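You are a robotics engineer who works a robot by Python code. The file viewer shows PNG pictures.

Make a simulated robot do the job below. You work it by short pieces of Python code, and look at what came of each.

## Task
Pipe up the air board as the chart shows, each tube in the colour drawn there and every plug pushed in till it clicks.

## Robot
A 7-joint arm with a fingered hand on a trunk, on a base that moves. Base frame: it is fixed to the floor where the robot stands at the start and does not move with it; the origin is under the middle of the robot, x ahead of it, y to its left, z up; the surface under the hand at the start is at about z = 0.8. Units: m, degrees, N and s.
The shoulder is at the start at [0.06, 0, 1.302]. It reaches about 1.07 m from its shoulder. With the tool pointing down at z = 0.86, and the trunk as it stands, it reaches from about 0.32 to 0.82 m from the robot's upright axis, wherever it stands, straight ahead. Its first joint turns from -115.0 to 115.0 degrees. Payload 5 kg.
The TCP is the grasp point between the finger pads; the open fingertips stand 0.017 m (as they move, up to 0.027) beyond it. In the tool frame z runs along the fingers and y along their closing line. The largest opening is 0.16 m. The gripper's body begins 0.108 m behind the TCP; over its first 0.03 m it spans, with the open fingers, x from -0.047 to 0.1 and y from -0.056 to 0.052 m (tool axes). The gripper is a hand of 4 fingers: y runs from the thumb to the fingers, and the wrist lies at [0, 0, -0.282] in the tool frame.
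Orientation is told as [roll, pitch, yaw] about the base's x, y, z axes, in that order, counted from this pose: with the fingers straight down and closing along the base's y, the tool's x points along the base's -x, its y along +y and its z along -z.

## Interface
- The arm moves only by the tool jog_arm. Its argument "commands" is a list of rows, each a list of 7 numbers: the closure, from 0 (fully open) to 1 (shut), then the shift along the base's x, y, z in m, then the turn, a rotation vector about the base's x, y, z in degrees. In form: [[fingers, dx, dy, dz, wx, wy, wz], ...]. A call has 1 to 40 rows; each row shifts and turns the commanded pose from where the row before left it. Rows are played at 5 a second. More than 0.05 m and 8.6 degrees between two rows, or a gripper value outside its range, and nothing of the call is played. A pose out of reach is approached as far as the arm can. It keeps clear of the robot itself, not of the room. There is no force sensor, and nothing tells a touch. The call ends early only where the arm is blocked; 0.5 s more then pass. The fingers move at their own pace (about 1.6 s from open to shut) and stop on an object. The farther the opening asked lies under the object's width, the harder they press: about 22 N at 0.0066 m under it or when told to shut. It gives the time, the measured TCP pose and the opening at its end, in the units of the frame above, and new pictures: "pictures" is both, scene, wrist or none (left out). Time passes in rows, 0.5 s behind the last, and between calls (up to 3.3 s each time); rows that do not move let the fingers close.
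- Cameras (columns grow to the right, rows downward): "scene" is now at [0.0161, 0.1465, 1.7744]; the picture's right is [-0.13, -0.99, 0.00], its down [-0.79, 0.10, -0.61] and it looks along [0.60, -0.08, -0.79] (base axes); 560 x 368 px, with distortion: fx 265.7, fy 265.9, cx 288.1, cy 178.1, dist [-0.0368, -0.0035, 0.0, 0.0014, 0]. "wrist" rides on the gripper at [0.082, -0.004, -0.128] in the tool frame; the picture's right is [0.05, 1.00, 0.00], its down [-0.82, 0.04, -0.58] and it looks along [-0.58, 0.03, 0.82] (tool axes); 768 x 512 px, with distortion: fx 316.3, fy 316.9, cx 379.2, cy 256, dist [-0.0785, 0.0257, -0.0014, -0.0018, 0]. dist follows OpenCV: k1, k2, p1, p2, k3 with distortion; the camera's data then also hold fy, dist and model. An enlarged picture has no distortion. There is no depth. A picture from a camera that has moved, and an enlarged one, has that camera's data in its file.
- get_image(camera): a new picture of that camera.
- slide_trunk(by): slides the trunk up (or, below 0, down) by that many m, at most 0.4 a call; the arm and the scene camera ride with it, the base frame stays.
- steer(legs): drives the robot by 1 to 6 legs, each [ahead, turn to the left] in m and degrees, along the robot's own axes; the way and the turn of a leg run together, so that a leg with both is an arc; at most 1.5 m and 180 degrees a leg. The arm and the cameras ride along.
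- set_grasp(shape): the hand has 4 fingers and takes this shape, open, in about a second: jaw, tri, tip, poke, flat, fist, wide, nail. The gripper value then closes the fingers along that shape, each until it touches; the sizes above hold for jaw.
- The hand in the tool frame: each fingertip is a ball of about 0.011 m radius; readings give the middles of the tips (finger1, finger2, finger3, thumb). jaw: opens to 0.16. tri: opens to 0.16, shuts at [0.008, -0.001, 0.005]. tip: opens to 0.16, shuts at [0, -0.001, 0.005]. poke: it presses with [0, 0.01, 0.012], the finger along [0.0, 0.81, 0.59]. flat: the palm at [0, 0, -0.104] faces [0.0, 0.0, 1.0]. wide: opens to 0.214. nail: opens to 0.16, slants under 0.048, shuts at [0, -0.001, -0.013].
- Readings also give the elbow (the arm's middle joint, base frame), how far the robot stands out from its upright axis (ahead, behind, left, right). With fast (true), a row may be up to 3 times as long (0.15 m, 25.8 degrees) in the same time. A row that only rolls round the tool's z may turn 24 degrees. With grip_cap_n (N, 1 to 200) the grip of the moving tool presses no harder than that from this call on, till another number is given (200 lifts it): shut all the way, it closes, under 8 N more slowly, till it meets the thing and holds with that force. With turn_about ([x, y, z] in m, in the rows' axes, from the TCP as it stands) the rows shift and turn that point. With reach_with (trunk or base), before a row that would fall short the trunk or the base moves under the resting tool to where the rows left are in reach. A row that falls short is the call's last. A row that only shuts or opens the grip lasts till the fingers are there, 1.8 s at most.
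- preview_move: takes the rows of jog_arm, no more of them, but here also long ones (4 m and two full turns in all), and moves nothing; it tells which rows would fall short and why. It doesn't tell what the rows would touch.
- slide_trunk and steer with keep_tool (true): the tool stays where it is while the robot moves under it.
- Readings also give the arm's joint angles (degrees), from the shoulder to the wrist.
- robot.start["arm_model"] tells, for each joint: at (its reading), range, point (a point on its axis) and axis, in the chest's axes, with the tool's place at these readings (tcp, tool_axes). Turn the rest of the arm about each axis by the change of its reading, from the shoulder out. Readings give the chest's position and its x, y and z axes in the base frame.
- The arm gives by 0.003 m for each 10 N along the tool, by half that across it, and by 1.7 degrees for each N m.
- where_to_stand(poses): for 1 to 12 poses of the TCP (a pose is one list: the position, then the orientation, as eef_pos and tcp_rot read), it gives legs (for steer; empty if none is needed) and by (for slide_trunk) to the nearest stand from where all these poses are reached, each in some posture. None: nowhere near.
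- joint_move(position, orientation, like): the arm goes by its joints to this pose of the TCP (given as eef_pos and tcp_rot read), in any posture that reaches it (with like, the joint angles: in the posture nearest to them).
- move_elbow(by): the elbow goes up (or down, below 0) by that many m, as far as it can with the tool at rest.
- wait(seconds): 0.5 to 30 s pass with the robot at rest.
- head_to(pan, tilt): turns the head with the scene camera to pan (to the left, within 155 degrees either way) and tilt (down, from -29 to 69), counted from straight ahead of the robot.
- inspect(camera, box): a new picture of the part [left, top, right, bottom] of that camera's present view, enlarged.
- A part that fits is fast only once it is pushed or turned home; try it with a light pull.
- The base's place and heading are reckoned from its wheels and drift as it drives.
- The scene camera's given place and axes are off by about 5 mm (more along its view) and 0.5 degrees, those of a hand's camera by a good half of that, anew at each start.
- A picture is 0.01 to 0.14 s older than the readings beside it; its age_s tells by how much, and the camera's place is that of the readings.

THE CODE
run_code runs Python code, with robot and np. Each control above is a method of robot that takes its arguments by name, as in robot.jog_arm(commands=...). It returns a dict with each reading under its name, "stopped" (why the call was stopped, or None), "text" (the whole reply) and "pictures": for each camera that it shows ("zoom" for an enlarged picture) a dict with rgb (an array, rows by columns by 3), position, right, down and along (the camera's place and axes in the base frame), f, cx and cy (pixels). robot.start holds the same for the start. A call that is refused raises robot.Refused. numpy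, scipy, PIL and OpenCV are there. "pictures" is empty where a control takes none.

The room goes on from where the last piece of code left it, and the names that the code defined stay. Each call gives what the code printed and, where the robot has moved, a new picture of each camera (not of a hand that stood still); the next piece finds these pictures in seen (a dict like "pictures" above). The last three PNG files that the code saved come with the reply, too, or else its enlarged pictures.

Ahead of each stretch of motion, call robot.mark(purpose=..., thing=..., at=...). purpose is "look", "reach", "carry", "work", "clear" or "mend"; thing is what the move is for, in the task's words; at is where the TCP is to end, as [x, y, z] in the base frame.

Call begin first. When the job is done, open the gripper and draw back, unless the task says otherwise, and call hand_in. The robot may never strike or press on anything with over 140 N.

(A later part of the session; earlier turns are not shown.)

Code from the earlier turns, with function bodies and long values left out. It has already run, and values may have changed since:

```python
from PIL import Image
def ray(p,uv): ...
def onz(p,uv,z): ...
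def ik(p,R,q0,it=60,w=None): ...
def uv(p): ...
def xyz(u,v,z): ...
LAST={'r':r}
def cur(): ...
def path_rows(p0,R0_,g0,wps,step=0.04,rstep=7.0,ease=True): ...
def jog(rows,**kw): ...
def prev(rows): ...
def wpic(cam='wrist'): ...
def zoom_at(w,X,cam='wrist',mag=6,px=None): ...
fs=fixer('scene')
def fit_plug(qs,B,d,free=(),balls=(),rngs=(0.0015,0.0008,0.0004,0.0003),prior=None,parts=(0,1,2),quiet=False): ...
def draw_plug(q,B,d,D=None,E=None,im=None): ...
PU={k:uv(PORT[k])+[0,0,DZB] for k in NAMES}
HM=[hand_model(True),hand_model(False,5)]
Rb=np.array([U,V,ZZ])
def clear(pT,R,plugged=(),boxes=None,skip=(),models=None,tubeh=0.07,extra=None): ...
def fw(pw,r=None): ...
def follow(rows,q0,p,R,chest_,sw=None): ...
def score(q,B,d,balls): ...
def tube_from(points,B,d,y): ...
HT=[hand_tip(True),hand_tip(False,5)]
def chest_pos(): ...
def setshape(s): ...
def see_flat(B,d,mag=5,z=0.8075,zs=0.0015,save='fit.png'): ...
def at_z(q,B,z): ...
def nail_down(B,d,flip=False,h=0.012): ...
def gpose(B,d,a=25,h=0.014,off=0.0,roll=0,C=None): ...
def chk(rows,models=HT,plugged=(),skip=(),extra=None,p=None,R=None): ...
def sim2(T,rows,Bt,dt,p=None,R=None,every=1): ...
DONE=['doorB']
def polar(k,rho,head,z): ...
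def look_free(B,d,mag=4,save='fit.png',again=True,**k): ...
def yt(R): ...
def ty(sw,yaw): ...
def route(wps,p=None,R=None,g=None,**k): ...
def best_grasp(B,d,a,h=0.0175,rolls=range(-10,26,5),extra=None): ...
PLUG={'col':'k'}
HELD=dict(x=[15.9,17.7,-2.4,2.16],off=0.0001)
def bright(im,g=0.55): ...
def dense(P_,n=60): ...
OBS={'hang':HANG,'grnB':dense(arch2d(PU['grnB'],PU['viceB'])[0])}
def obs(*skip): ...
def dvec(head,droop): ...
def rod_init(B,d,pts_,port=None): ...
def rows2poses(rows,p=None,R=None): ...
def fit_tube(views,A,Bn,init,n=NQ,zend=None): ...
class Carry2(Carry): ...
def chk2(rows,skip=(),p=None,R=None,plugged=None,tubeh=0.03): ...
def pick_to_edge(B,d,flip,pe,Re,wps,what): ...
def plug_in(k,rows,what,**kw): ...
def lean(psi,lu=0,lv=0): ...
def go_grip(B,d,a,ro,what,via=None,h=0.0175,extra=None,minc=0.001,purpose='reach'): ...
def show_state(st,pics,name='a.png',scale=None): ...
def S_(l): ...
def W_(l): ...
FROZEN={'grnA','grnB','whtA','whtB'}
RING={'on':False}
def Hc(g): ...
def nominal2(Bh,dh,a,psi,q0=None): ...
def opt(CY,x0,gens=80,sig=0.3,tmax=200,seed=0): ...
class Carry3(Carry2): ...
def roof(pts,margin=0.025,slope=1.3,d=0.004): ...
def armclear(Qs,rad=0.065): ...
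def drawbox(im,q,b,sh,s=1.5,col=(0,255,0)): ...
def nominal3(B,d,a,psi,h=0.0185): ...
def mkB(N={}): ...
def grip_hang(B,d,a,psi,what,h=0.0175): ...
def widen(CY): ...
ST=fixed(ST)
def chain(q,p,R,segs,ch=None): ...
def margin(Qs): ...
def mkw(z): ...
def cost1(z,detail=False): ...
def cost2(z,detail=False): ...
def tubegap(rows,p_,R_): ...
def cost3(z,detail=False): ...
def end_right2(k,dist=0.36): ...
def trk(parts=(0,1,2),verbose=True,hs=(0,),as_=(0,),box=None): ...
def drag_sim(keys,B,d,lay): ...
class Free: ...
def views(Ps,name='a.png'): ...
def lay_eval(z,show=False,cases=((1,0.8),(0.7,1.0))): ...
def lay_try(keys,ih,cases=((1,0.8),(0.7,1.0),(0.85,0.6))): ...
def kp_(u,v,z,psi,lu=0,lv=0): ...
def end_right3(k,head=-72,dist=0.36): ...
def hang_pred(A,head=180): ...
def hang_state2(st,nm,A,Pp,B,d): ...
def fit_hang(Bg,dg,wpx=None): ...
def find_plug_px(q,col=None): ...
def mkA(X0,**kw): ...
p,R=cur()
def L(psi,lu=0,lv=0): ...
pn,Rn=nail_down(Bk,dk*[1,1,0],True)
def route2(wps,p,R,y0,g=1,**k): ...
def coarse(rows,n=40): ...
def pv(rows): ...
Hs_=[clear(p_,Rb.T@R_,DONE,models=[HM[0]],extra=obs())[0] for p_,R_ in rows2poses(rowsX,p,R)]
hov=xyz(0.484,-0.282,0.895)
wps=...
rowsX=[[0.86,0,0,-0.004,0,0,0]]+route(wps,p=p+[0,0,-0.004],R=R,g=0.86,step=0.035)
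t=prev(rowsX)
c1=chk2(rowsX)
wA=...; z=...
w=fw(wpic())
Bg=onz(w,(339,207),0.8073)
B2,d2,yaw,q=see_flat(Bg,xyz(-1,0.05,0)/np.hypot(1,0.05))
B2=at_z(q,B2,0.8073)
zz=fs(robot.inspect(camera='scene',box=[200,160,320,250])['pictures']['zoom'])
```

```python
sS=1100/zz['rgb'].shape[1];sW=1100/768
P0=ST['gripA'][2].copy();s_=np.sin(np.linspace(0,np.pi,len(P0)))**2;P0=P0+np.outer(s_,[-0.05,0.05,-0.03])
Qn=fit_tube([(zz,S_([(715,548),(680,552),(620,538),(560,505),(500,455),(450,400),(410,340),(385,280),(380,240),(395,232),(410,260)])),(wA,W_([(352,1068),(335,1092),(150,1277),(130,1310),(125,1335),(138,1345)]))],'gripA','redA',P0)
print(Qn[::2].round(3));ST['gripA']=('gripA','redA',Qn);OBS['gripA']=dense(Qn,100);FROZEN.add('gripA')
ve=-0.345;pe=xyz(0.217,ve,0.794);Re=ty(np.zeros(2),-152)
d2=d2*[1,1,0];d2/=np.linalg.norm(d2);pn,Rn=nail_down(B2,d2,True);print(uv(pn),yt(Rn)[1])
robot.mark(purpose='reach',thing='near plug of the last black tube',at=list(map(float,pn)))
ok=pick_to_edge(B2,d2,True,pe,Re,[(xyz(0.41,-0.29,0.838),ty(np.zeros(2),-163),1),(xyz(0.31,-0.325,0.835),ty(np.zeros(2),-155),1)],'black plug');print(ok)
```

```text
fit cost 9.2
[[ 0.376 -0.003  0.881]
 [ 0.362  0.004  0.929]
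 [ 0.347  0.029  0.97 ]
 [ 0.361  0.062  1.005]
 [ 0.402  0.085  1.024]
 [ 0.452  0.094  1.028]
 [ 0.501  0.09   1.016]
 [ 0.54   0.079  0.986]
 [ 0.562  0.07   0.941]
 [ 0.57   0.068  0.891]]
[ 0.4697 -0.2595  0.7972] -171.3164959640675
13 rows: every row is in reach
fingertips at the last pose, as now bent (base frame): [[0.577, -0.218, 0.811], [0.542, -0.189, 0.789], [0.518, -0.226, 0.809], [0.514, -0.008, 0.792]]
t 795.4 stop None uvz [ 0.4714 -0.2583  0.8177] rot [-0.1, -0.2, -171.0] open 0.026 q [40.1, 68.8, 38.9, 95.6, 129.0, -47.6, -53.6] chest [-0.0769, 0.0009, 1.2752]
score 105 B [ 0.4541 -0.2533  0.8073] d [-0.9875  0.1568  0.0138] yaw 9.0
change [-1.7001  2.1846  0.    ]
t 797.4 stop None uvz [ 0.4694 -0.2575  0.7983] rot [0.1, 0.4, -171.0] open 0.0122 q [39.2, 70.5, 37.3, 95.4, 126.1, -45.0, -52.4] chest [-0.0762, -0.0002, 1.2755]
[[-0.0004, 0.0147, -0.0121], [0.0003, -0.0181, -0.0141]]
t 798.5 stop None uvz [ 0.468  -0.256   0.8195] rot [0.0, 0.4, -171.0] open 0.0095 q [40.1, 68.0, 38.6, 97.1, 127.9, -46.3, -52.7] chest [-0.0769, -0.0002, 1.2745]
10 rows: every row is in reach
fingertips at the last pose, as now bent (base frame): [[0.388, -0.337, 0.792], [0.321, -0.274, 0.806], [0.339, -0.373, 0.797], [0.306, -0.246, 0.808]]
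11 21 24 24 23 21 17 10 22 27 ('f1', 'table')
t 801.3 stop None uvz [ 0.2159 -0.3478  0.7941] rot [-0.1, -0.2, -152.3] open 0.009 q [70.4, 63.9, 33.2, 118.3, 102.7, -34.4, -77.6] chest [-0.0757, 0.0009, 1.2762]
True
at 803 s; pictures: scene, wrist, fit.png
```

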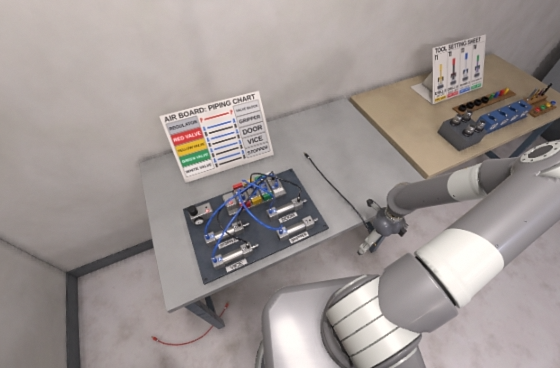

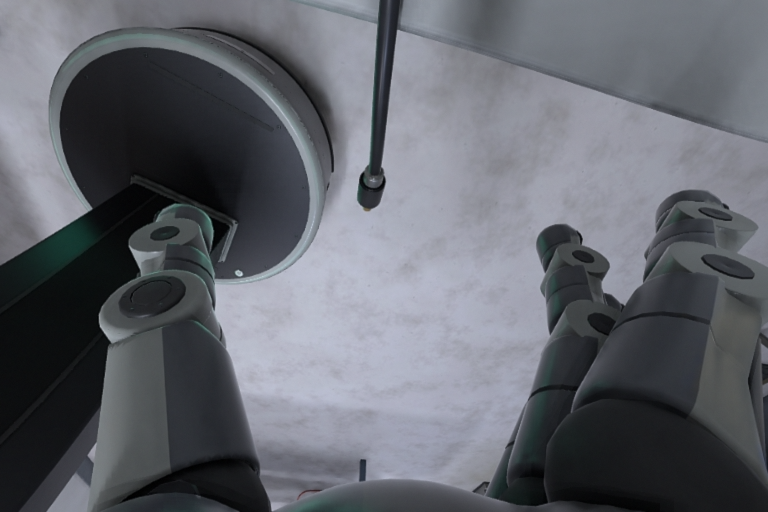

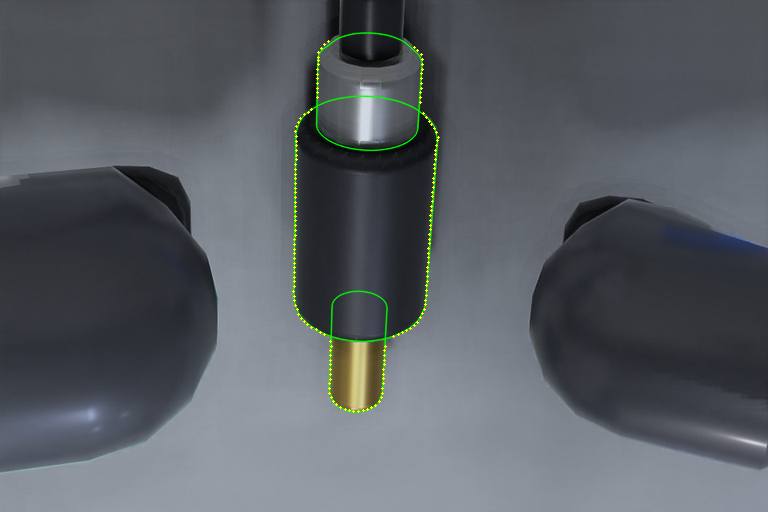

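```python
w=fw(wpic());o,rr=ray(w,(369,200));Bg=o+rr*0.178;print(uv(Bg))
best=None;q=fw(zoom_at(w,Bg,mag=5))
for dr in (28,36,44):
    for dz in (-0.01,0,0.01):
        try: b,dd,D_,E_=fit_plug([q],Bg+dz*rr,dvec(14,dr),rngs=(0.003,0.002,0.001,0.0005,0.0003),quiet=True);s=score(q,b,dd,())
        except Exception as e: continue
        if best is None or s>best[0]: best=(s,b,dd,E_)
s,B,d,E_=best;Image.fromarray(draw_plug(q,B,d,None,E_[0])).save('fit.png');du=Rb@d
print(s,uv(B),'head %.1f droop %.1f'%(np.degrees(np.arctan2(-du[1],-du[0])),np.degrees(np.arcsin(-d[2]))))
ro=best_grasp(B,d,22,rolls=range(-10,41,5))
sc=fs(wpic('scene'));print([uv(onz(sc,c,0.804)).round(3).tolist() for c in [(306,155),(318,170),(335,188),(355,210)]])
```

```text
[ 0.2187 -0.3425  0.7586]
72.61155492948023 [ 0.2159 -0.3453  0.7476] head 7.5 droop 35.6
a 22 [(np.float64(-2.7), -10), (np.float64(1.4), -5), (np.float64(5.3), 0), (np.float64(9.1), 5), (np.float64(11.7), 10), (np.float64(8.4), 15), (np.float64(5.2), 20), (np.float64(1.7), 25), (np.float64(-1.7), 30), (np.float64(-4.6), 35), (np.float64(-7.4), 40)]
[[0.711, -0.293, 0.804], [0.606, -0.299, 0.804], [0.486, -0.315, 0.804], [0.357, -0.331, 0.804]]
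at 805 s; pictures: fit.png
```

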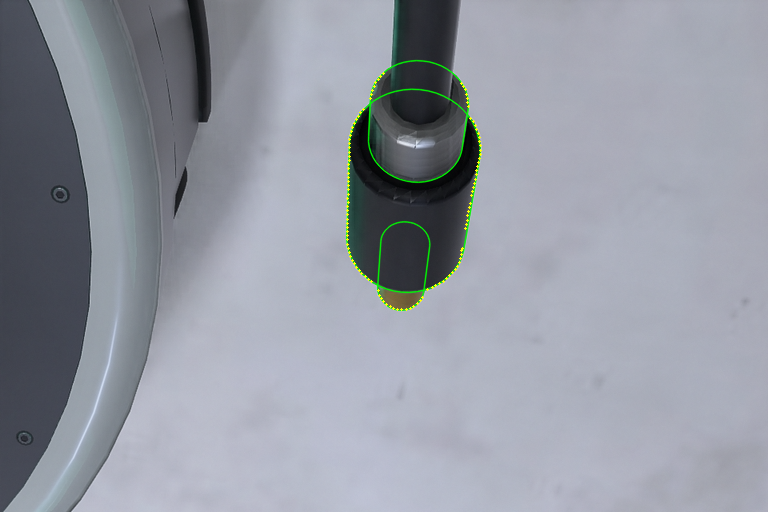

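```python
ro=5;pg,Rgp=gpose(B,d,22,h=0.0175,roll=ro);sw,yw=yt(Rgp);p,R=cur();y0=yt(R)[1];y1=y0+(yw-y0)%360-360;print(y0,y1,uv(pg))
pa=pg+0.03*Rgp[:,0];pu=uv(p);pau=uv(pa);print(pau)
wpsT=[(xyz(0.205,pu[1],0.834),(sw*0.05,y0+0.1*(y1-y0)),0.35),(xyz(0.195,0.5*(pu[1]+pau[1]),0.842),(sw*0.3,y0+0.5*(y1-y0)),0.6),(xyz(0.198,pau[1],0.815),(sw*0.8,y1+22),0.7),(pa,(sw,y1),0.76)]
rowsT=route(wpsT,step=0.03,rstep=8);prev(rowsT)
lay=np.array([[0.29,-0.337,0.798],[0.357,-0.331,0.804],[0.486,-0.315,0.803],[0.606,-0.299,0.803],[0.715,-0.293,0.807]])
tubeP=dense(np.vstack([uv(B),uv(B-0.04*d),lay]),200)
chk(rowsT,extra=np.vstack([obs(),tubeP]));RING['on']=True;chk2(rowsT);RING['on']=False
Qs=follow(rowsT+path_rows(pa,Rgp,0.76,[(pg,Rgp,0.86)]),LAST['r']['joint angles'],p,R,chest_pos());print(Qs[::5].round(0),Qs[-1].round(0))
X0=rod_init(uv(B),Rb@d,lay)[0];Bt0=Rgp.T@(B-pg);dt0=Rgp.T@d
def end_free(k,dist=0.34,vmax=-0.26):
    def f(X): return np.maximum(dist-np.linalg.norm(X[:,-1,:2]-PU[k][:2],axis=1),0)*700+np.maximum(X[:,-1,1]-vmax,0)*700
    return f
CY=widen(Carry2('gripB',X0,15,60,K=4,psir=(40,90),endcost=end_free('gripB'),wsoft=4.,Bt=Bt0,dt=dt0,p=pg,R=Rgp,q0=Qs[-1][:7]));CY.wcross=1;CY.gates=()
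x=opt(CY,CY.line([(0.22,-0.32,0.80,3,50,25),(0.26,-0.26,0.86,10,42,40),(0.31,-0.19,0.9,12,28,52),(0.35,-0.14,0.9,8,13,58)]),gens=80,tmax=120)
```

```text
-152.40017453314675 -330.41546142028244 [ 0.2309 -0.3426  0.7631]
[ 0.2062 -0.3483  0.7791]
24 rows: every row is in reach
fingertips at the last pose, as now bent (base frame): [[0.231, -0.166, 0.817], [0.258, -0.187, 0.78], [0.275, -0.14, 0.785], [0.347, -0.348, 0.768]]
32 51 57 58 58 58 58 57 56 56 55 55 54 53 52 51 49 48 46 44 41 34 24 19 ('thumb', 'tube')
 rigid 43 72 83 79 75 72 70 68 66 64 63 62 62 61 60 59 58 57 57 56 55 51 47 41 ('f3', 'table')
[[ 71.  62.  33. 119. 105. -35. -75.   1.]
 [ 65.  54.  29. 121. 116. -33. -43.   1.]
 [ 55.  52.  21. 120. 127. -32. -10.   1.]
 [ 42.  53.  10. 115. 141. -35.  23.   1.]
 [ 27.  60.  -1. 107. 157. -43.  57.   1.]] [ 21.  70.  -2.  94. 164. -51.  79.   1.]
40 10.24 12.67 s 0.63 | 80 8.43 8.83 s 0.25 | {'rate': 0.0, 'len': 3.3, 'joints': 1.6, 'rigid': 0.0, 'soft': 0.0, 'hinge': 0.6, 'other': 2.9, 'hand': 0.0, 'cross': 0.0, 'end': 0.0, 'psi': 0.0}
hinge 5 5 5 4 4 3 3 4 4 4 4 3 3 2 1 1 1 1 1
other -1 -2 -2 -2 -2 -3 -5 -8 -10 -12 -13 -13 -13 -12 -12 -10 -10 -10 -10
rigid 18 23 23 16 15 22 31 29 33 31 23 17 14 12 11
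soft 35 35 35 35 35 35 35 35 35 35 35 35 35 35 35
tube-hand 29 29 29 29 29 29 30 31 32 33 33 33 33 33 32
tube-tube 50 50 50 50 50 50 50 50 50 50 50 47 42 41 41 39 39 39 38
q min [ 12.  44.  -6. 100. 145. -44.  31.] max [ 54.  67.  41. 129. 160. -17.  79.] end [ 54.  54.  41. 127. 145. -20.  31.] psi 60 length 0.30 end [ 0.745 -0.3    0.802]
[[  0.25  -0.29   0.78 -17.18  34.92  22.58]
 [  0.3   -0.22   0.83  -9.26  29.92  36.56]
 [  0.33  -0.18   0.86  -8.87  14.67  44.31]
 [  0.35  -0.14   0.87  -5.81   8.31  52.94]]
cost 8.4
at 805 s; pictures: scene, wrist, a.png
```

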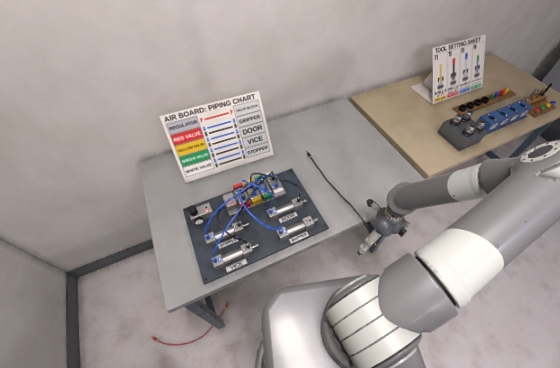

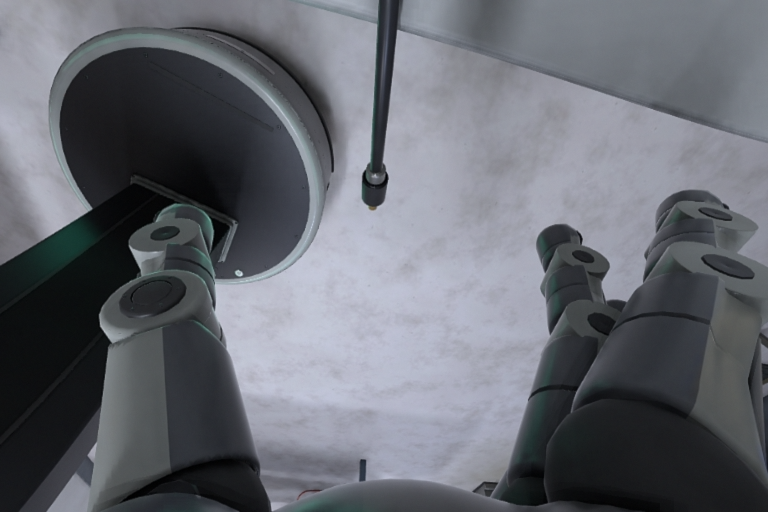

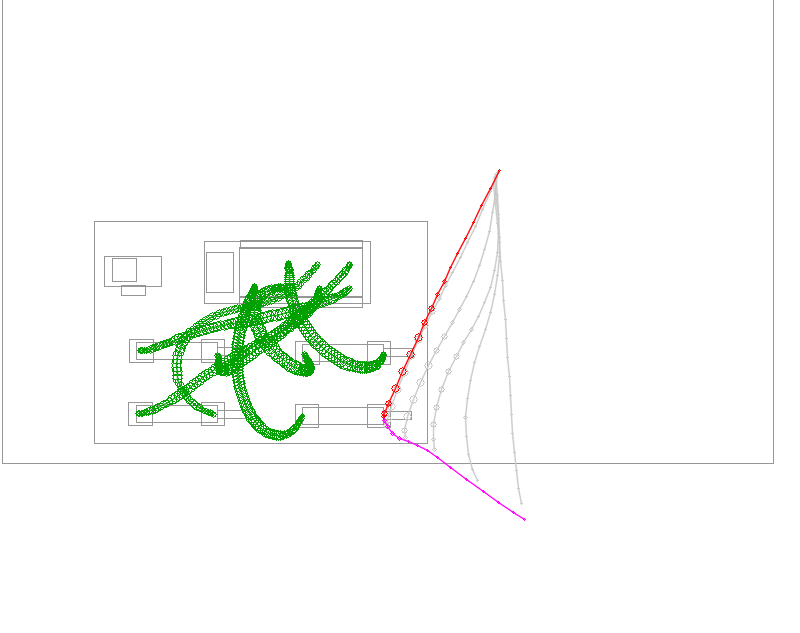

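```python
xB=x.copy();K_=xB[:-1].reshape(-1,6);K_[:,2]+=[0.008,0.016,0.02,0.018];K_[:,0]-=[0.004,0.006,0.006,0.002];CY.show(xB)
rowsC=CY.rows(xB);rowsG=path_rows(pa,Rgp,0.76,[(pg,Rgp,0.86)])
T=tube_from(lay,uv(B),Rb@d,Rb@Rgp[:,1]);P_=sim2(T,rowsC,Bt0,dt0,p=pg,R=Rgp)
chk2(rowsC,p=pg,R=Rgp)
pu_,Ru_=rows2poses(rowsC,pg,Rgp)[-1];pk,Rk=Rb.T@pu_,Rb.T@Ru_
k='gripB'
ex=route2([(xyz(0.35,-0.17,0.97),L(70,0,10),0.7),(xyz(0.45,-0.22,1.02),L(120,-10,10),0.6),(xyz(0.52,-0.2,0.9),L(154,-22,10),0.6)],pk,Rk,78,step=0.04,rstep=8)
sp=route2([(polar(k,0.18,-60,0.97),L(120,-4,8),1),(polar(k,0.19,-115,0.94),L(65,-8,8),1),(xyz(0.232,-0.13,0.815),L(0,3,0),1),(xyz(0.232,-0.13,0.72),L(0,14,0),0.6),(xyz(0.262,-0.14,0.513),L(0,25,0),0.6)],xyz(0.52,-0.2,0.9),lean(154,-22,10),172,step=0.04,rstep=8)
pv(rowsT+rowsG+rowsC);pv(rowsT+rowsG+rowsC+ex);pv(rowsT+rowsG+rowsC+ex+sp)
Q_=follow(rowsC+ex+sp,Qs[-1][:7],pg,Rgp,chest_pos());print(Q_[::5].round(0),Q_[-1].round(0))
```

```text
{'rate': 0.0, 'len': 3.5, 'joints': 1.6, 'rigid': 0.0, 'soft': 0.0, 'hinge': 5.1, 'other': 3.6, 'hand': 0.0, 'cross': 0.2, 'end': 0.0, 'psi': 0.0}
hinge 5 6 6 6 5 5 5 5 6 6 6 5 4 3 3 4 4 5 5
other -1 -2 -2 -3 -3 -5 -7 -10 -12 -13 -14 -14 -13 -12 -11 -10 -10 -11 -11
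rigid 19 27 29 24 29 39 49 49 50 44 38 32 24 16 11
soft 35 35 35 35 35 35 35 35 35 35 35 35 35 35 35
tube-hand 29 29 29 29 29 30 31 32 33 33 34 34 33 33 32
tube-tube 50 50 50 50 50 50 50 50 50 50 49 40 35 32 30 23 19 17 16
q min [ 12.  41.  -6. 100. 146. -44.  29.] max [ 54.  67.  41. 130. 160. -19.  79.] end [ 54.  53.  41. 127. 147. -19.  29.] psi 60 length 0.32 end [ 0.739 -0.3    0.802]
[[  0.25  -0.29   0.79 -17.18  34.92  22.58]
 [  0.3   -0.22   0.85  -9.26  29.92  36.56]
 [  0.33  -0.18   0.88  -8.87  14.67  44.31]
 [  0.34  -0.14   0.89  -5.81   8.31  52.94]]
cost 14.0
hinge mNm [ 5.  7.  9. 10. 11. 11. 11. 11. 11. 10.  8.  7.  5.  4.  4.  4.]
other [ -1.  -2.  -2.  -2.  -3.  -4.  -6.  -8. -11. -13. -14. -15. -14. -12. -12. -12.]
end [ 0.731 -0.309  0.806] [ 0.73 -0.63 -0.26] top [ 0.44  -0.142  0.972]
 rigid 14 22 25 24 29 48 58 57 54 53 51 49 42 34 30 ('thumb', 'table')
40 every row is in reach
55 every row is in reach
85 every row is in reach
[[ 19.  67.  -3. 100. 160. -44.  78.   1.]
 [ 30.  49.  16. 118. 156. -36.  61.   1.]
 [ 44.  42.  32. 130. 150. -21.  42.   1.]
 [ 54.  50.  42. 127. 148. -23.  30.   1.]
 [ 55.  46.  53. 114. 159. -61.  15.   1.]
 [ 45.  61.  57.  89. 161. -88. -10.   1.]
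 [ 33.  78.  55.  70. 158. -98. -27.   1.]
 [ 53.  62.  55.  93. 151. -73.  -6.   1.]
 [ 60.  51.  45. 109. 153. -60.  20.   1.]
 [ 53.  43.  31. 126. 148. -38.  53.   1.]
 [  4.  47.  -9. 143. 139.  14.  95.   1.]
 [ -1.  89. -13. 127. 140.  67.  72.   1.]] [  3. 108. -11. 102. 142.  66.  72.   1.]
at 805 s; pictures: scene, wrist, a.png
```

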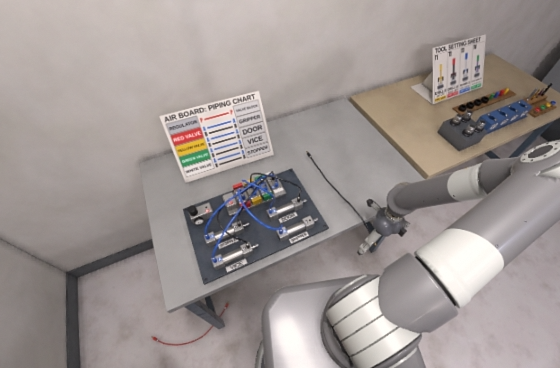

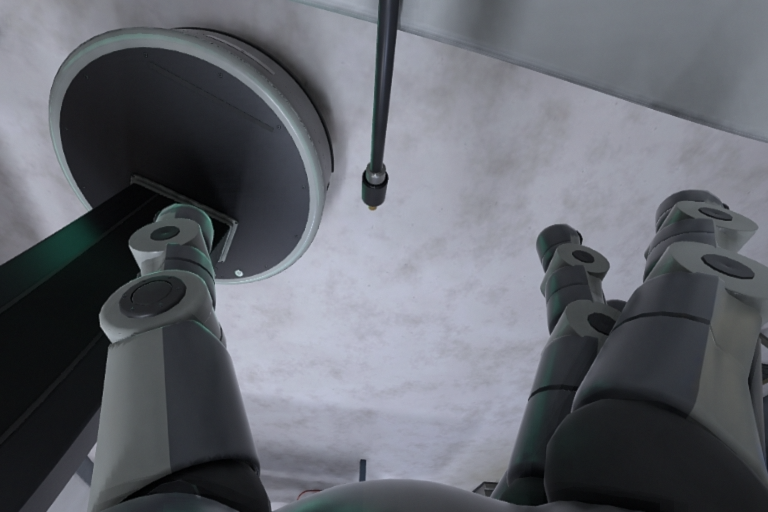

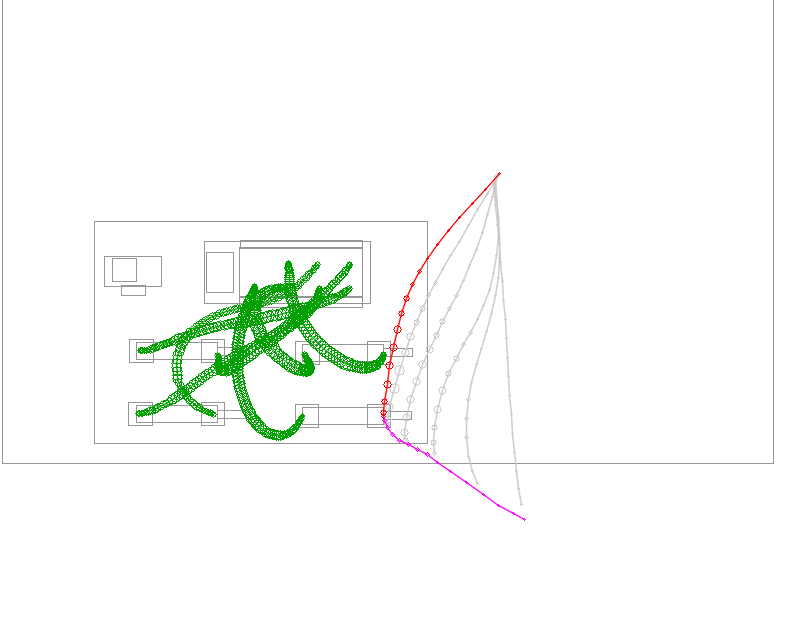

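```python
qL,ok=ik(pg-chest_pos(),Rgp,[0,75,-40,85,-135,-70,35]);print(qL.round(0),ok)
CY=widen(Carry2('gripB',X0,17,65,K=4,psir=(50,95),endcost=end_free('gripB'),wsoft=4.,Bt=Bt0,dt=dt0,p=pg,R=Rgp,q0=qL,mus=(0.8,)));CY.wcross=0.3;CY.gates=[(14,np.array([0.355,-0.14,0.895]),0.012)]
x=opt(CY,CY.line([(0.215,-0.335,0.80,0,66,22),(0.24,-0.29,0.86,8,62,45),(0.29,-0.21,0.90,14,45,62),(0.345,-0.145,0.90,10,20,68)]),gens=80,tmax=120)
def tryC(x):
    rowsC=CY.rows(x);T=tube_from(lay,uv(B),Rb@d,Rb@Rgp[:,1]);P_=sim2(T,rowsC+[[1,0,0,-0.008,0,0,0]]*3,Bt0,dt0,p=pg,R=Rgp);chk2(rowsC,p=pg,R=Rgp);print(max(np.linalg.norm(r_[4:7]) for r_ in rowsC));pv(rowsT+rowsG+rowsC);return P_
P_=tryC(x)
```

```text
[  -9.   81.  -38.   94. -135.  -52.   35.] True
40 7.18 7.56 s 0.47 | 80 6.28 6.52 s 0.34 | {'rate': 0.0, 'len': 3.2, 'joints': 0.0, 'rigid': 0.0, 'soft': 0.0, 'hinge': 0.0, 'other': 3.0, 'hand': 0.0, 'cross': 0.0, 'end': 0.0, 'psi': 0.0}
hinge 4 4 4 3 3 2 2 1 1 1 2 3 3 3 3 2 1 1 1 1 1
other -2 -2 -3 -4 -5 -6 -7 -7 -8 -9 -11 -12 -13 -13 -13 -12 -12 -10 -10 -10 -10
rigid 17 19 16 16 22 30 35 41 49 50 50 50 50 39 23 14 11
soft 35 35 35 35 35 35 35 35 35 35 35 35 35 35 35 35 35
tube-hand 29 29 29 29 30 30 30 31 31 31 32 33 33 33 33 33 32
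tube-tube 50 50 50 50 50 50 50 50 50 50 50 50 50 50 42 39 40 39 39 38 38
q min [ -12.   40.  -38.   92. -137.  -67.  -53.] max [  20.   81.    4.  126. -119.  -27.   35.] end [  20.   43.    4.  126. -119.  -27.  -53.] psi 63 length 0.32 end [ 0.747 -0.294  0.802]
[[  0.22  -0.29   0.78  -0.32  54.98  26.82]
 [  0.26  -0.25   0.83  -2.99  47.63  41.19]
 [  0.3   -0.22   0.86  -6.02  36.43  46.84]
 [  0.33  -0.17   0.89 -12.47  18.4   57.36]]
cost 6.3
hinge mNm [2. 4. 5. 5. 5. 4. 4. 3. 3. 3. 3. 4. 9. 8. 7. 5. 4. 3. 3. 3. 5.]
other [ -2.  -2.  -3.  -4.  -5.  -6.  -7.  -7.  -8.  -9.  -9. -10. -13. -14. -14. -13. -13. -12. -11. -10. -11.]
end [ 0.744 -0.294  0.807] [ 0.74 -0.67 -0.11] top [ 0.441 -0.133  0.948]
 rigid 12 14 12 11 18 26 35 41 51 61 64 59 57 50 41 33 30 ('thumb', 'table')
7.284811150676811
42 every row is in reach
at 805 s; pictures: scene, wrist, a.png
```

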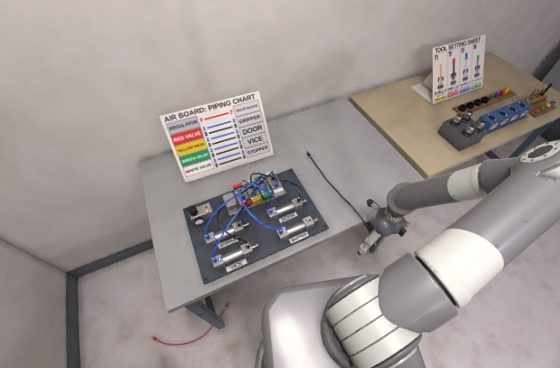

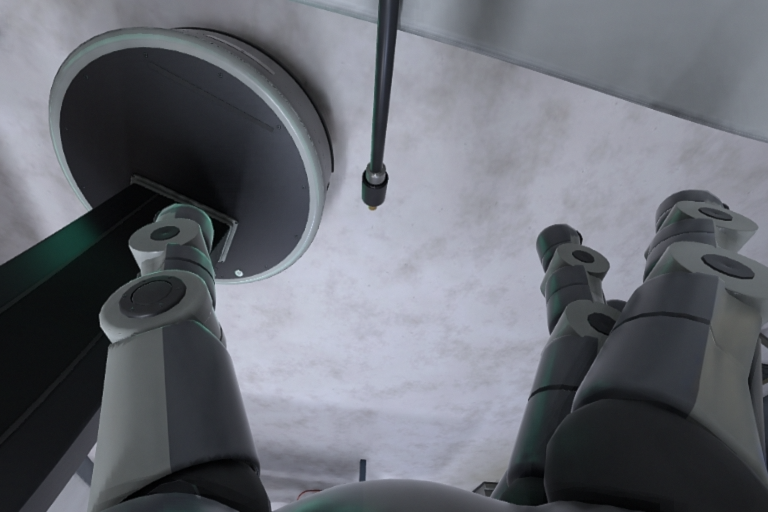

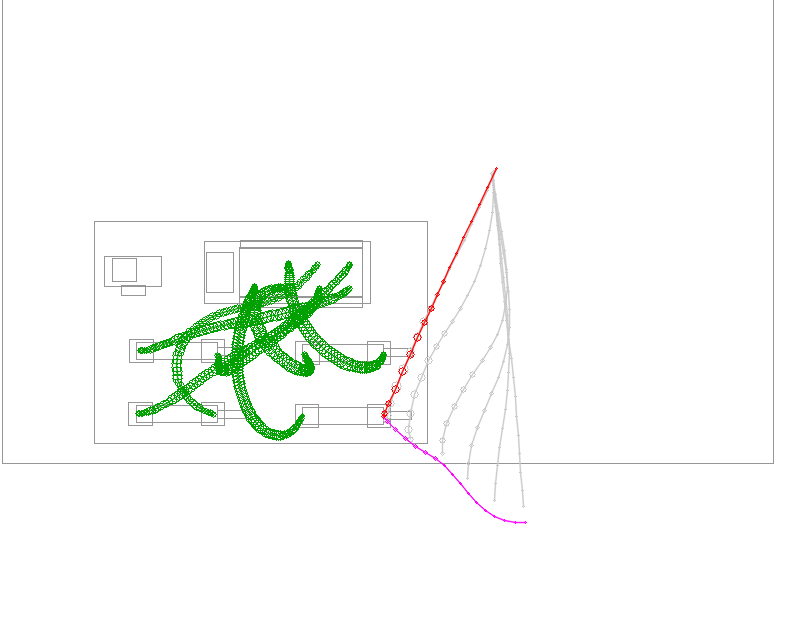

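```python
x_=x.copy()
for ps in ((28,46,62,74,76),(28,48,66,80,84)):
    x2=x_.copy();K_=x2[:-1].reshape(-1,6);K_[:,5]=ps[:4];x2[-1]=ps[4];K_[0,2]+=0.005;K_[1,2]+=0.006;print(ps);CY.n=17;P_=tryC(x2);print(P_[::3].round(3).tolist());chk(CY.rows(x2),extra=obs(),p=pg,R=Rgp)
```

```text
(28, 46, 62, 74, 76)
hinge mNm [2. 5. 5. 5. 5. 4. 3. 2. 1. 0. 0. 1. 5. 4. 3. 2. 1. 0. 0. 1. 2.]
other [ -2.  -2.  -3.  -4.  -5.  -6.  -7.  -7.  -8.  -9. -10. -11. -15. -16. -15. -14. -13. -12. -11. -11. -12.]
end [ 0.743 -0.295  0.807] [ 0.73 -0.67 -0.11] top [ 0.441 -0.133  0.948]
 rigid 12 15 12 13 23 30 38 43 51 57 59 55 54 47 39 33 30 ('thumb', 'table')
7.124407331108203
42 every row is in reach
[[0.375, -0.125, 0.88], [0.403, -0.128, 0.934], [0.462, -0.136, 0.947], [0.52, -0.148, 0.927], [0.569, -0.165, 0.892], [0.614, -0.189, 0.856], [0.659, -0.222, 0.828], [0.705, -0.261, 0.813]]
12 13 10 12 21 27 35 40 48 56 57 52 52 46 39 32 29 ('thumb', 'table')
(28, 48, 66, 80, 84)
hinge mNm [ 2.  5.  5.  5.  5.  4.  3.  2.  1. -0. -1.  0.  3.  2.  1. -0. -1. -2. -1. -1.  0.]
other [ -1.  -2.  -3.  -4.  -5.  -6.  -7.  -7.  -8.  -9. -10. -11. -16. -16. -15. -14. -13. -12. -11. -11. -12.]
end [ 0.742 -0.296  0.807] [ 0.73 -0.67 -0.11] top [ 0.441 -0.133  0.948]
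 rigid 12 15 12 13 22 30 38 43 50 57 58 54 52 46 39 33 30 ('thumb', 'table')
7.2775726834905194
42 every row is in reach
[[0.375, -0.125, 0.88], [0.403, -0.128, 0.934], [0.462, -0.137, 0.947], [0.519, -0.149, 0.927], [0.569, -0.166, 0.892], [0.614, -0.19, 0.856], [0.659, -0.223, 0.828], [0.705, -0.262, 0.813]]
12 13 11 11 20 26 34 39 47 54 55 50 51 45 37 28 23 ('thumb', 'table')
at 805 s; pictures: scene, wrist
```

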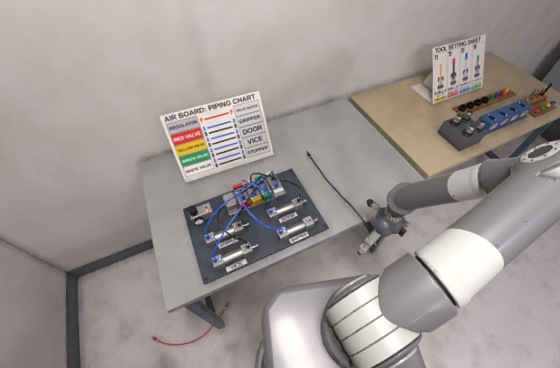

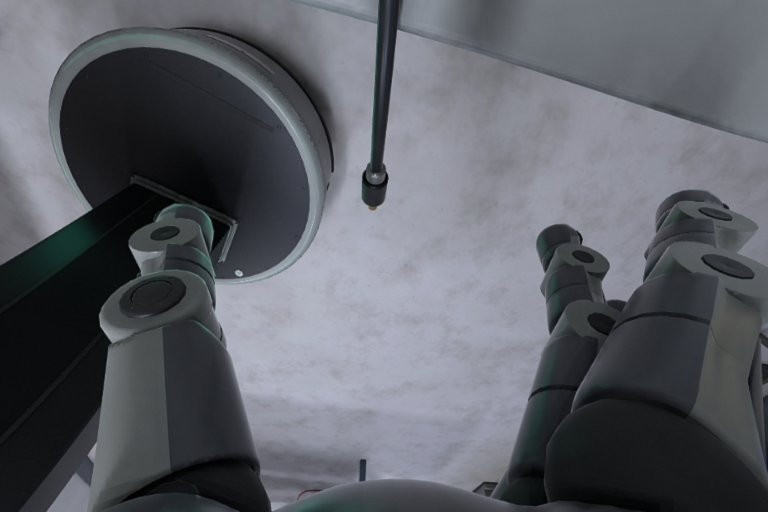

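```python
xB=x_.copy();K_=xB[:-1].reshape(-1,6);K_[:,5]=(28,47,64,76);xB[-1]=77;K_[0,2]+=0.005;K_[1,2]+=0.008;K_[0,0]-=0.005;K_[1,0]-=0.005;K_[0,4]+=3;K_[1,4]+=2
P_=tryC(xB)
robot.mark(purpose='reach',thing='black plug for gripper B',at=list(map(float,pg)))
r=jog(rowsT,grip_cap_n=12)
if not r['stopped']:
    res=look_free(B,d,mag=5,cone=22,depths=(-0.008,0,0.008))
```

```text
hinge mNm [ 2.  4.  5.  6.  5.  5.  4.  2.  1. -0. -1.  0.  3.  4.  2.  2.  1.  0.  0.  1.  2.]
other [ -2.  -2.  -3.  -4.  -5.  -7.  -7.  -7.  -7.  -9. -10. -11. -14. -16. -15. -14. -13. -12. -11. -11. -12.]
end [ 0.741 -0.295  0.807] [ 0.72 -0.69 -0.11] top [ 0.441 -0.132  0.948]
 rigid 13 14 14 12 20 33 42 45 51 57 58 54 53 47 39 33 30 ('thumb', 'table')
7.105723451212354
42 every row is in reach
t 810.4 stop None uvz [ 0.2085 -0.347   0.7801] rot [4.9, 32.2, 31.0] open 0.0366 q [32.5, 68.1, 9.4, 98.2, 148.9, -56.4, 90.1] chest [-0.0759, 0.001, 1.2767]
score 135 B [ 0.2181 -0.3439  0.748 ] yaw 26.2 droop 35.5
at 810 s; pictures: scene, wrist, fit.png
```

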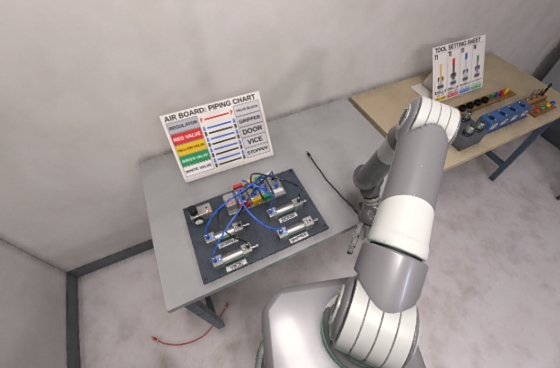

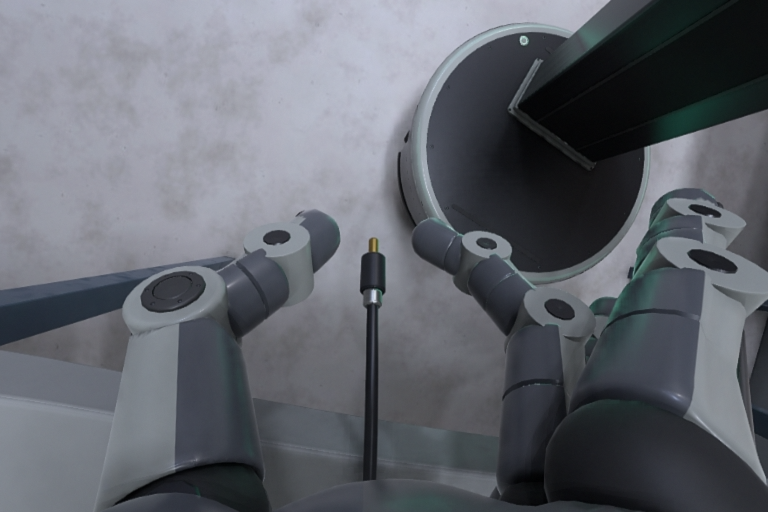

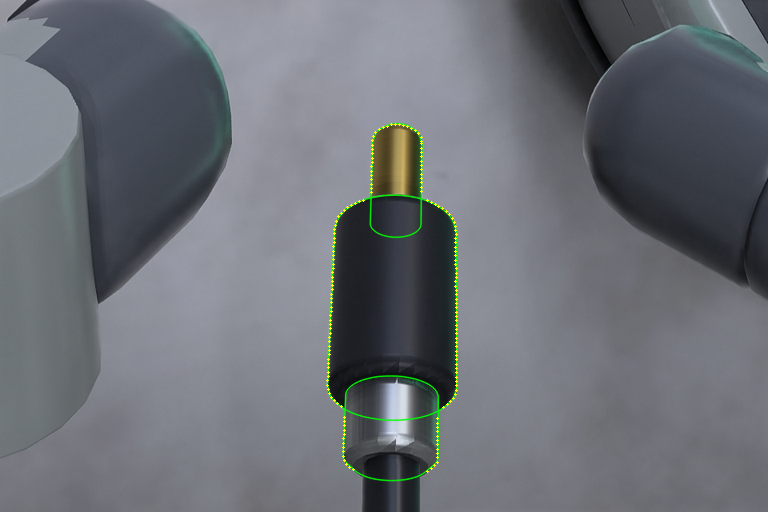

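```python
B,d,q,s=res;print(PLUG)
res2=go_grip(B,d,22,5,'black plug for gripper B',via=lambda pg,Rgp:[]);print(res2,LAST['r']['opening'],HELD.get('x'))
```

```text
{'col': 'k', 'dark': 34}
3 rows: every row is in reach
fingertips at the last pose, as now bent (base frame): [[0.252, -0.155, 0.799], [0.309, -0.228, 0.759], [0.295, -0.129, 0.767], [0.34, -0.281, 0.756]]
22 8 8 ('f3', 'table')
t 811.5 stop None uvz [ 0.2322 -0.3418  0.7613] rot [5.0, 32.1, 31.9] open 0.0225 q [31.7, 71.5, 11.6, 94.0, 148.5, -59.0, 91.9] chest [-0.0758, 0.0011, 1.2766]
t 811.5 sc 110 a 21.9 skew 0.1 h 16.71 off 0.62 y 0.11 open 0.0225
t 812.8 stop None uvz [ 0.232  -0.3418  0.7614] rot [5.0, 32.1, 31.9] open 0.0109 q [31.8, 71.5, 11.6, 94.1, 148.4, -58.9, 91.9] chest [-0.0758, 0.001, 1.2766]
t 812.8 sc 70 n [34, 43, 16] h 15.95 a 21.7 skew -1.5 y 1.41
(array([ 0.3132, -0.2595,  0.7475]), array([-0.7126, -0.3795, -0.59  ])) 0.0109 [15.95   21.6524 -1.5271  1.4112]
at 813 s; pictures: scene, wrist, fit.png
```

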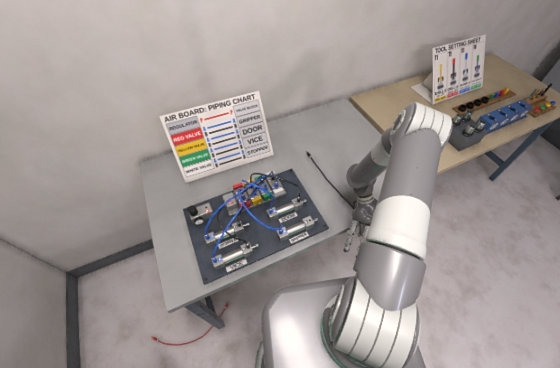

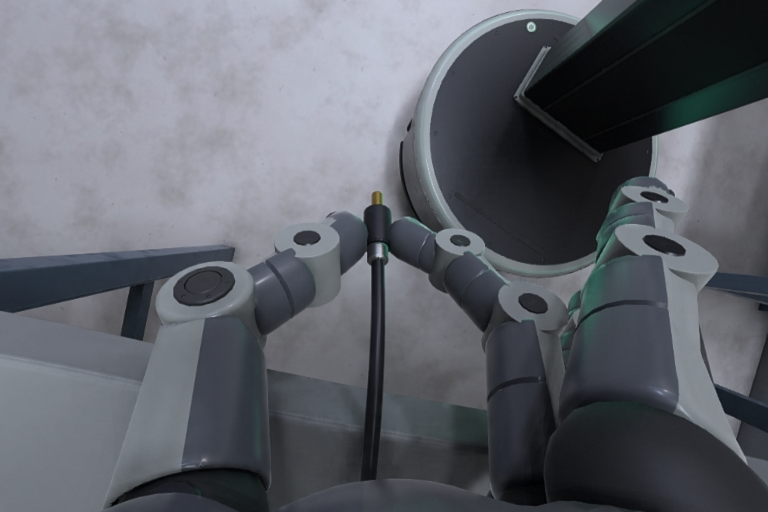

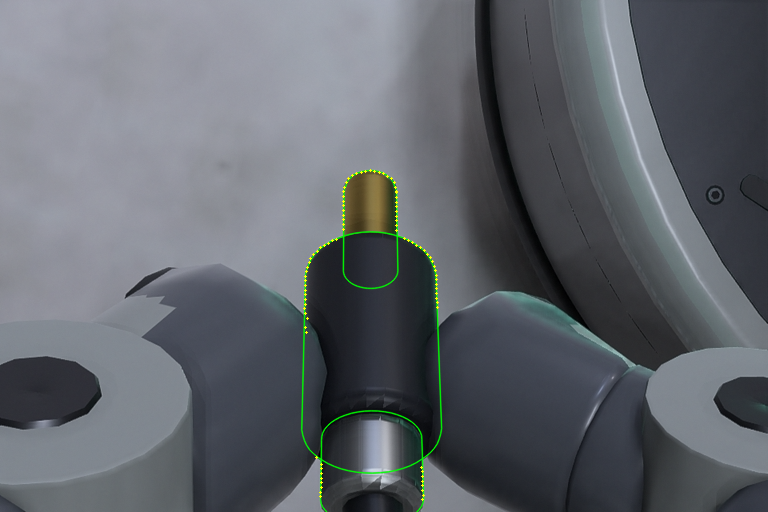

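```python
CY=widen(Carry2('gripB',X0,17,77,K=4));rows=CY.rows(xB)
mx=max(np.linalg.norm(r_[1:4]) for r_ in rows),max(np.linalg.norm(r_[4:7]) for r_ in rows);print(mx)
t=prev(rows);c=chk2(rows)
if mx[0]<0.05 and mx[1]<8.6 and 'every row' in t and c>0.005:
    ok=plug_in('gripB',rows,'black tube to gripper port B');print(ok,DONE)
```

```text
(np.float64(0.025727970300766602), np.float64(7.105694398903047))
17 rows: every row is in reach
fingertips at the last pose, as now bent (base frame): [[0.288, -0.043, 0.889], [0.382, -0.004, 0.889], [0.283, 0.012, 0.912], [0.413, -0.002, 0.891]]
 rigid 11 13 12 11 17 30 39 42 48 55 56 52 51 44 37 31 28 ('thumb', 'table')
t 816.7 stop None uvz [ 0.3743 -0.1262  0.894 ] rot [1.7, -21.6, 94.4] open 0.0107 q [68.7, 76.6, 64.2, 120.2, 126.5, -57.4, 46.5] chest [-0.0764, 0.0003, 1.2754]
t 816.7 sc 55 n [34, 39, 16] h 16.06 a 22.0 skew -1.5 y 1.29
seen ['gripB'] shift [-0.66 -1.39 -0.18] sd [0.15 1.05 1.14] chi 0.3
tip-hole fwd 2.48 left -0.36 up 10.43 | tilt pin fwd -0.4 left 0.1 | gap 23.33
t 820.0 sc 70 n [33, 41, 15] h 16.15 a 21.5 skew -1.9 y 1.23
tip-hole fwd 0.59 left 0.09 up 1.92 | tilt pin fwd 0.1 left -0.3 | gap 14.82
t 822.2 sc 37 n [40, 14] h 16.15 a 18.7 skew -1.2 y 1.29
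tip-hole fwd 2.28 left 0.63 up -5.28 | tilt pin fwd 2.9 left 0.2 | gap 7.61
t 823.3 sc 19 n [37, 11] h 16.81 a 14.5 skew -1.0 y 1.58
tip-hole fwd 4.41 left 0.74 up -16.16 | tilt pin fwd 7.3 left 0.1 | gap -3.36
t 824.5 sc 26 n [41, 9] h 17.97 a 15.4 skew -1.0 y 1.10
tip-hole fwd 4.34 left 0.71 up -15.98 | tilt pin fwd 6.2 left 0.3 | gap -3.16
pull: plug moved 0.20 mm, hand rose 1.40 mm; t 824.5
True ['doorB', 'grnB', 'viceB', 'viceA', 'whtB', 'stopB', 'whtA', 'grnA', 'stopA', 'doorA', 'yelA', 'yelB', 'gripA', 'redA', 'gripB']
at 825 s; pictures: scene, wrist, fit.png
```

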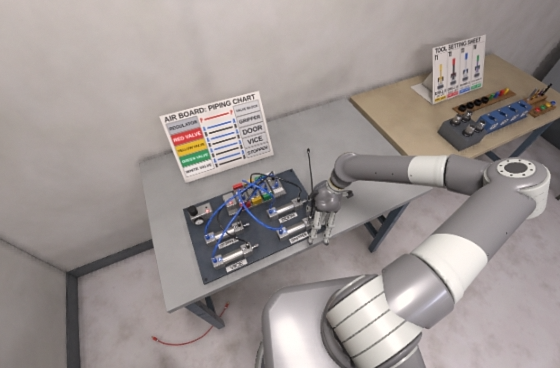

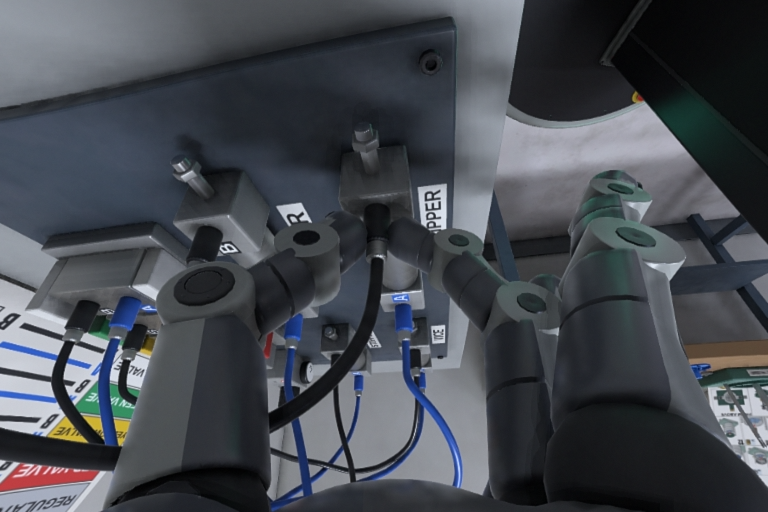

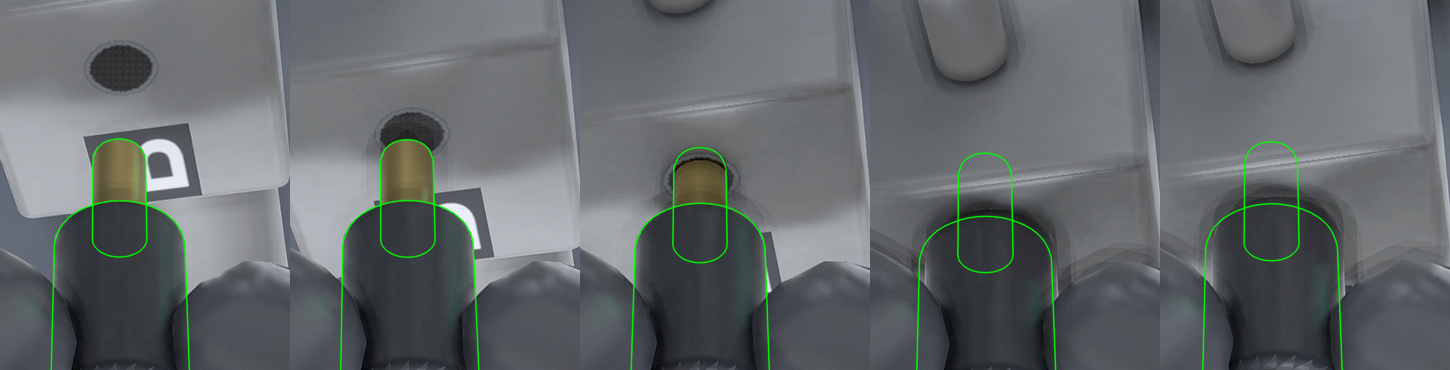

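```python
w=fw(wpic());zz=fs(robot.inspect(camera='scene',box=[260,140,360,250])['pictures']['zoom']);Image.fromarray(bright(zz['rgb'],0.8)).save('s.png');print(zz['rgb'].shape)
sc=fs(wpic('scene'));print(uv(onz(sc,(309,150),0.807)))
show_state({'k':('gripB',None,P_)},[zz,w])
```

```text
(369, 560, 3)
[ 0.7311 -0.3204  0.807 ]
at 825 s; pictures: s.png, a.png
```

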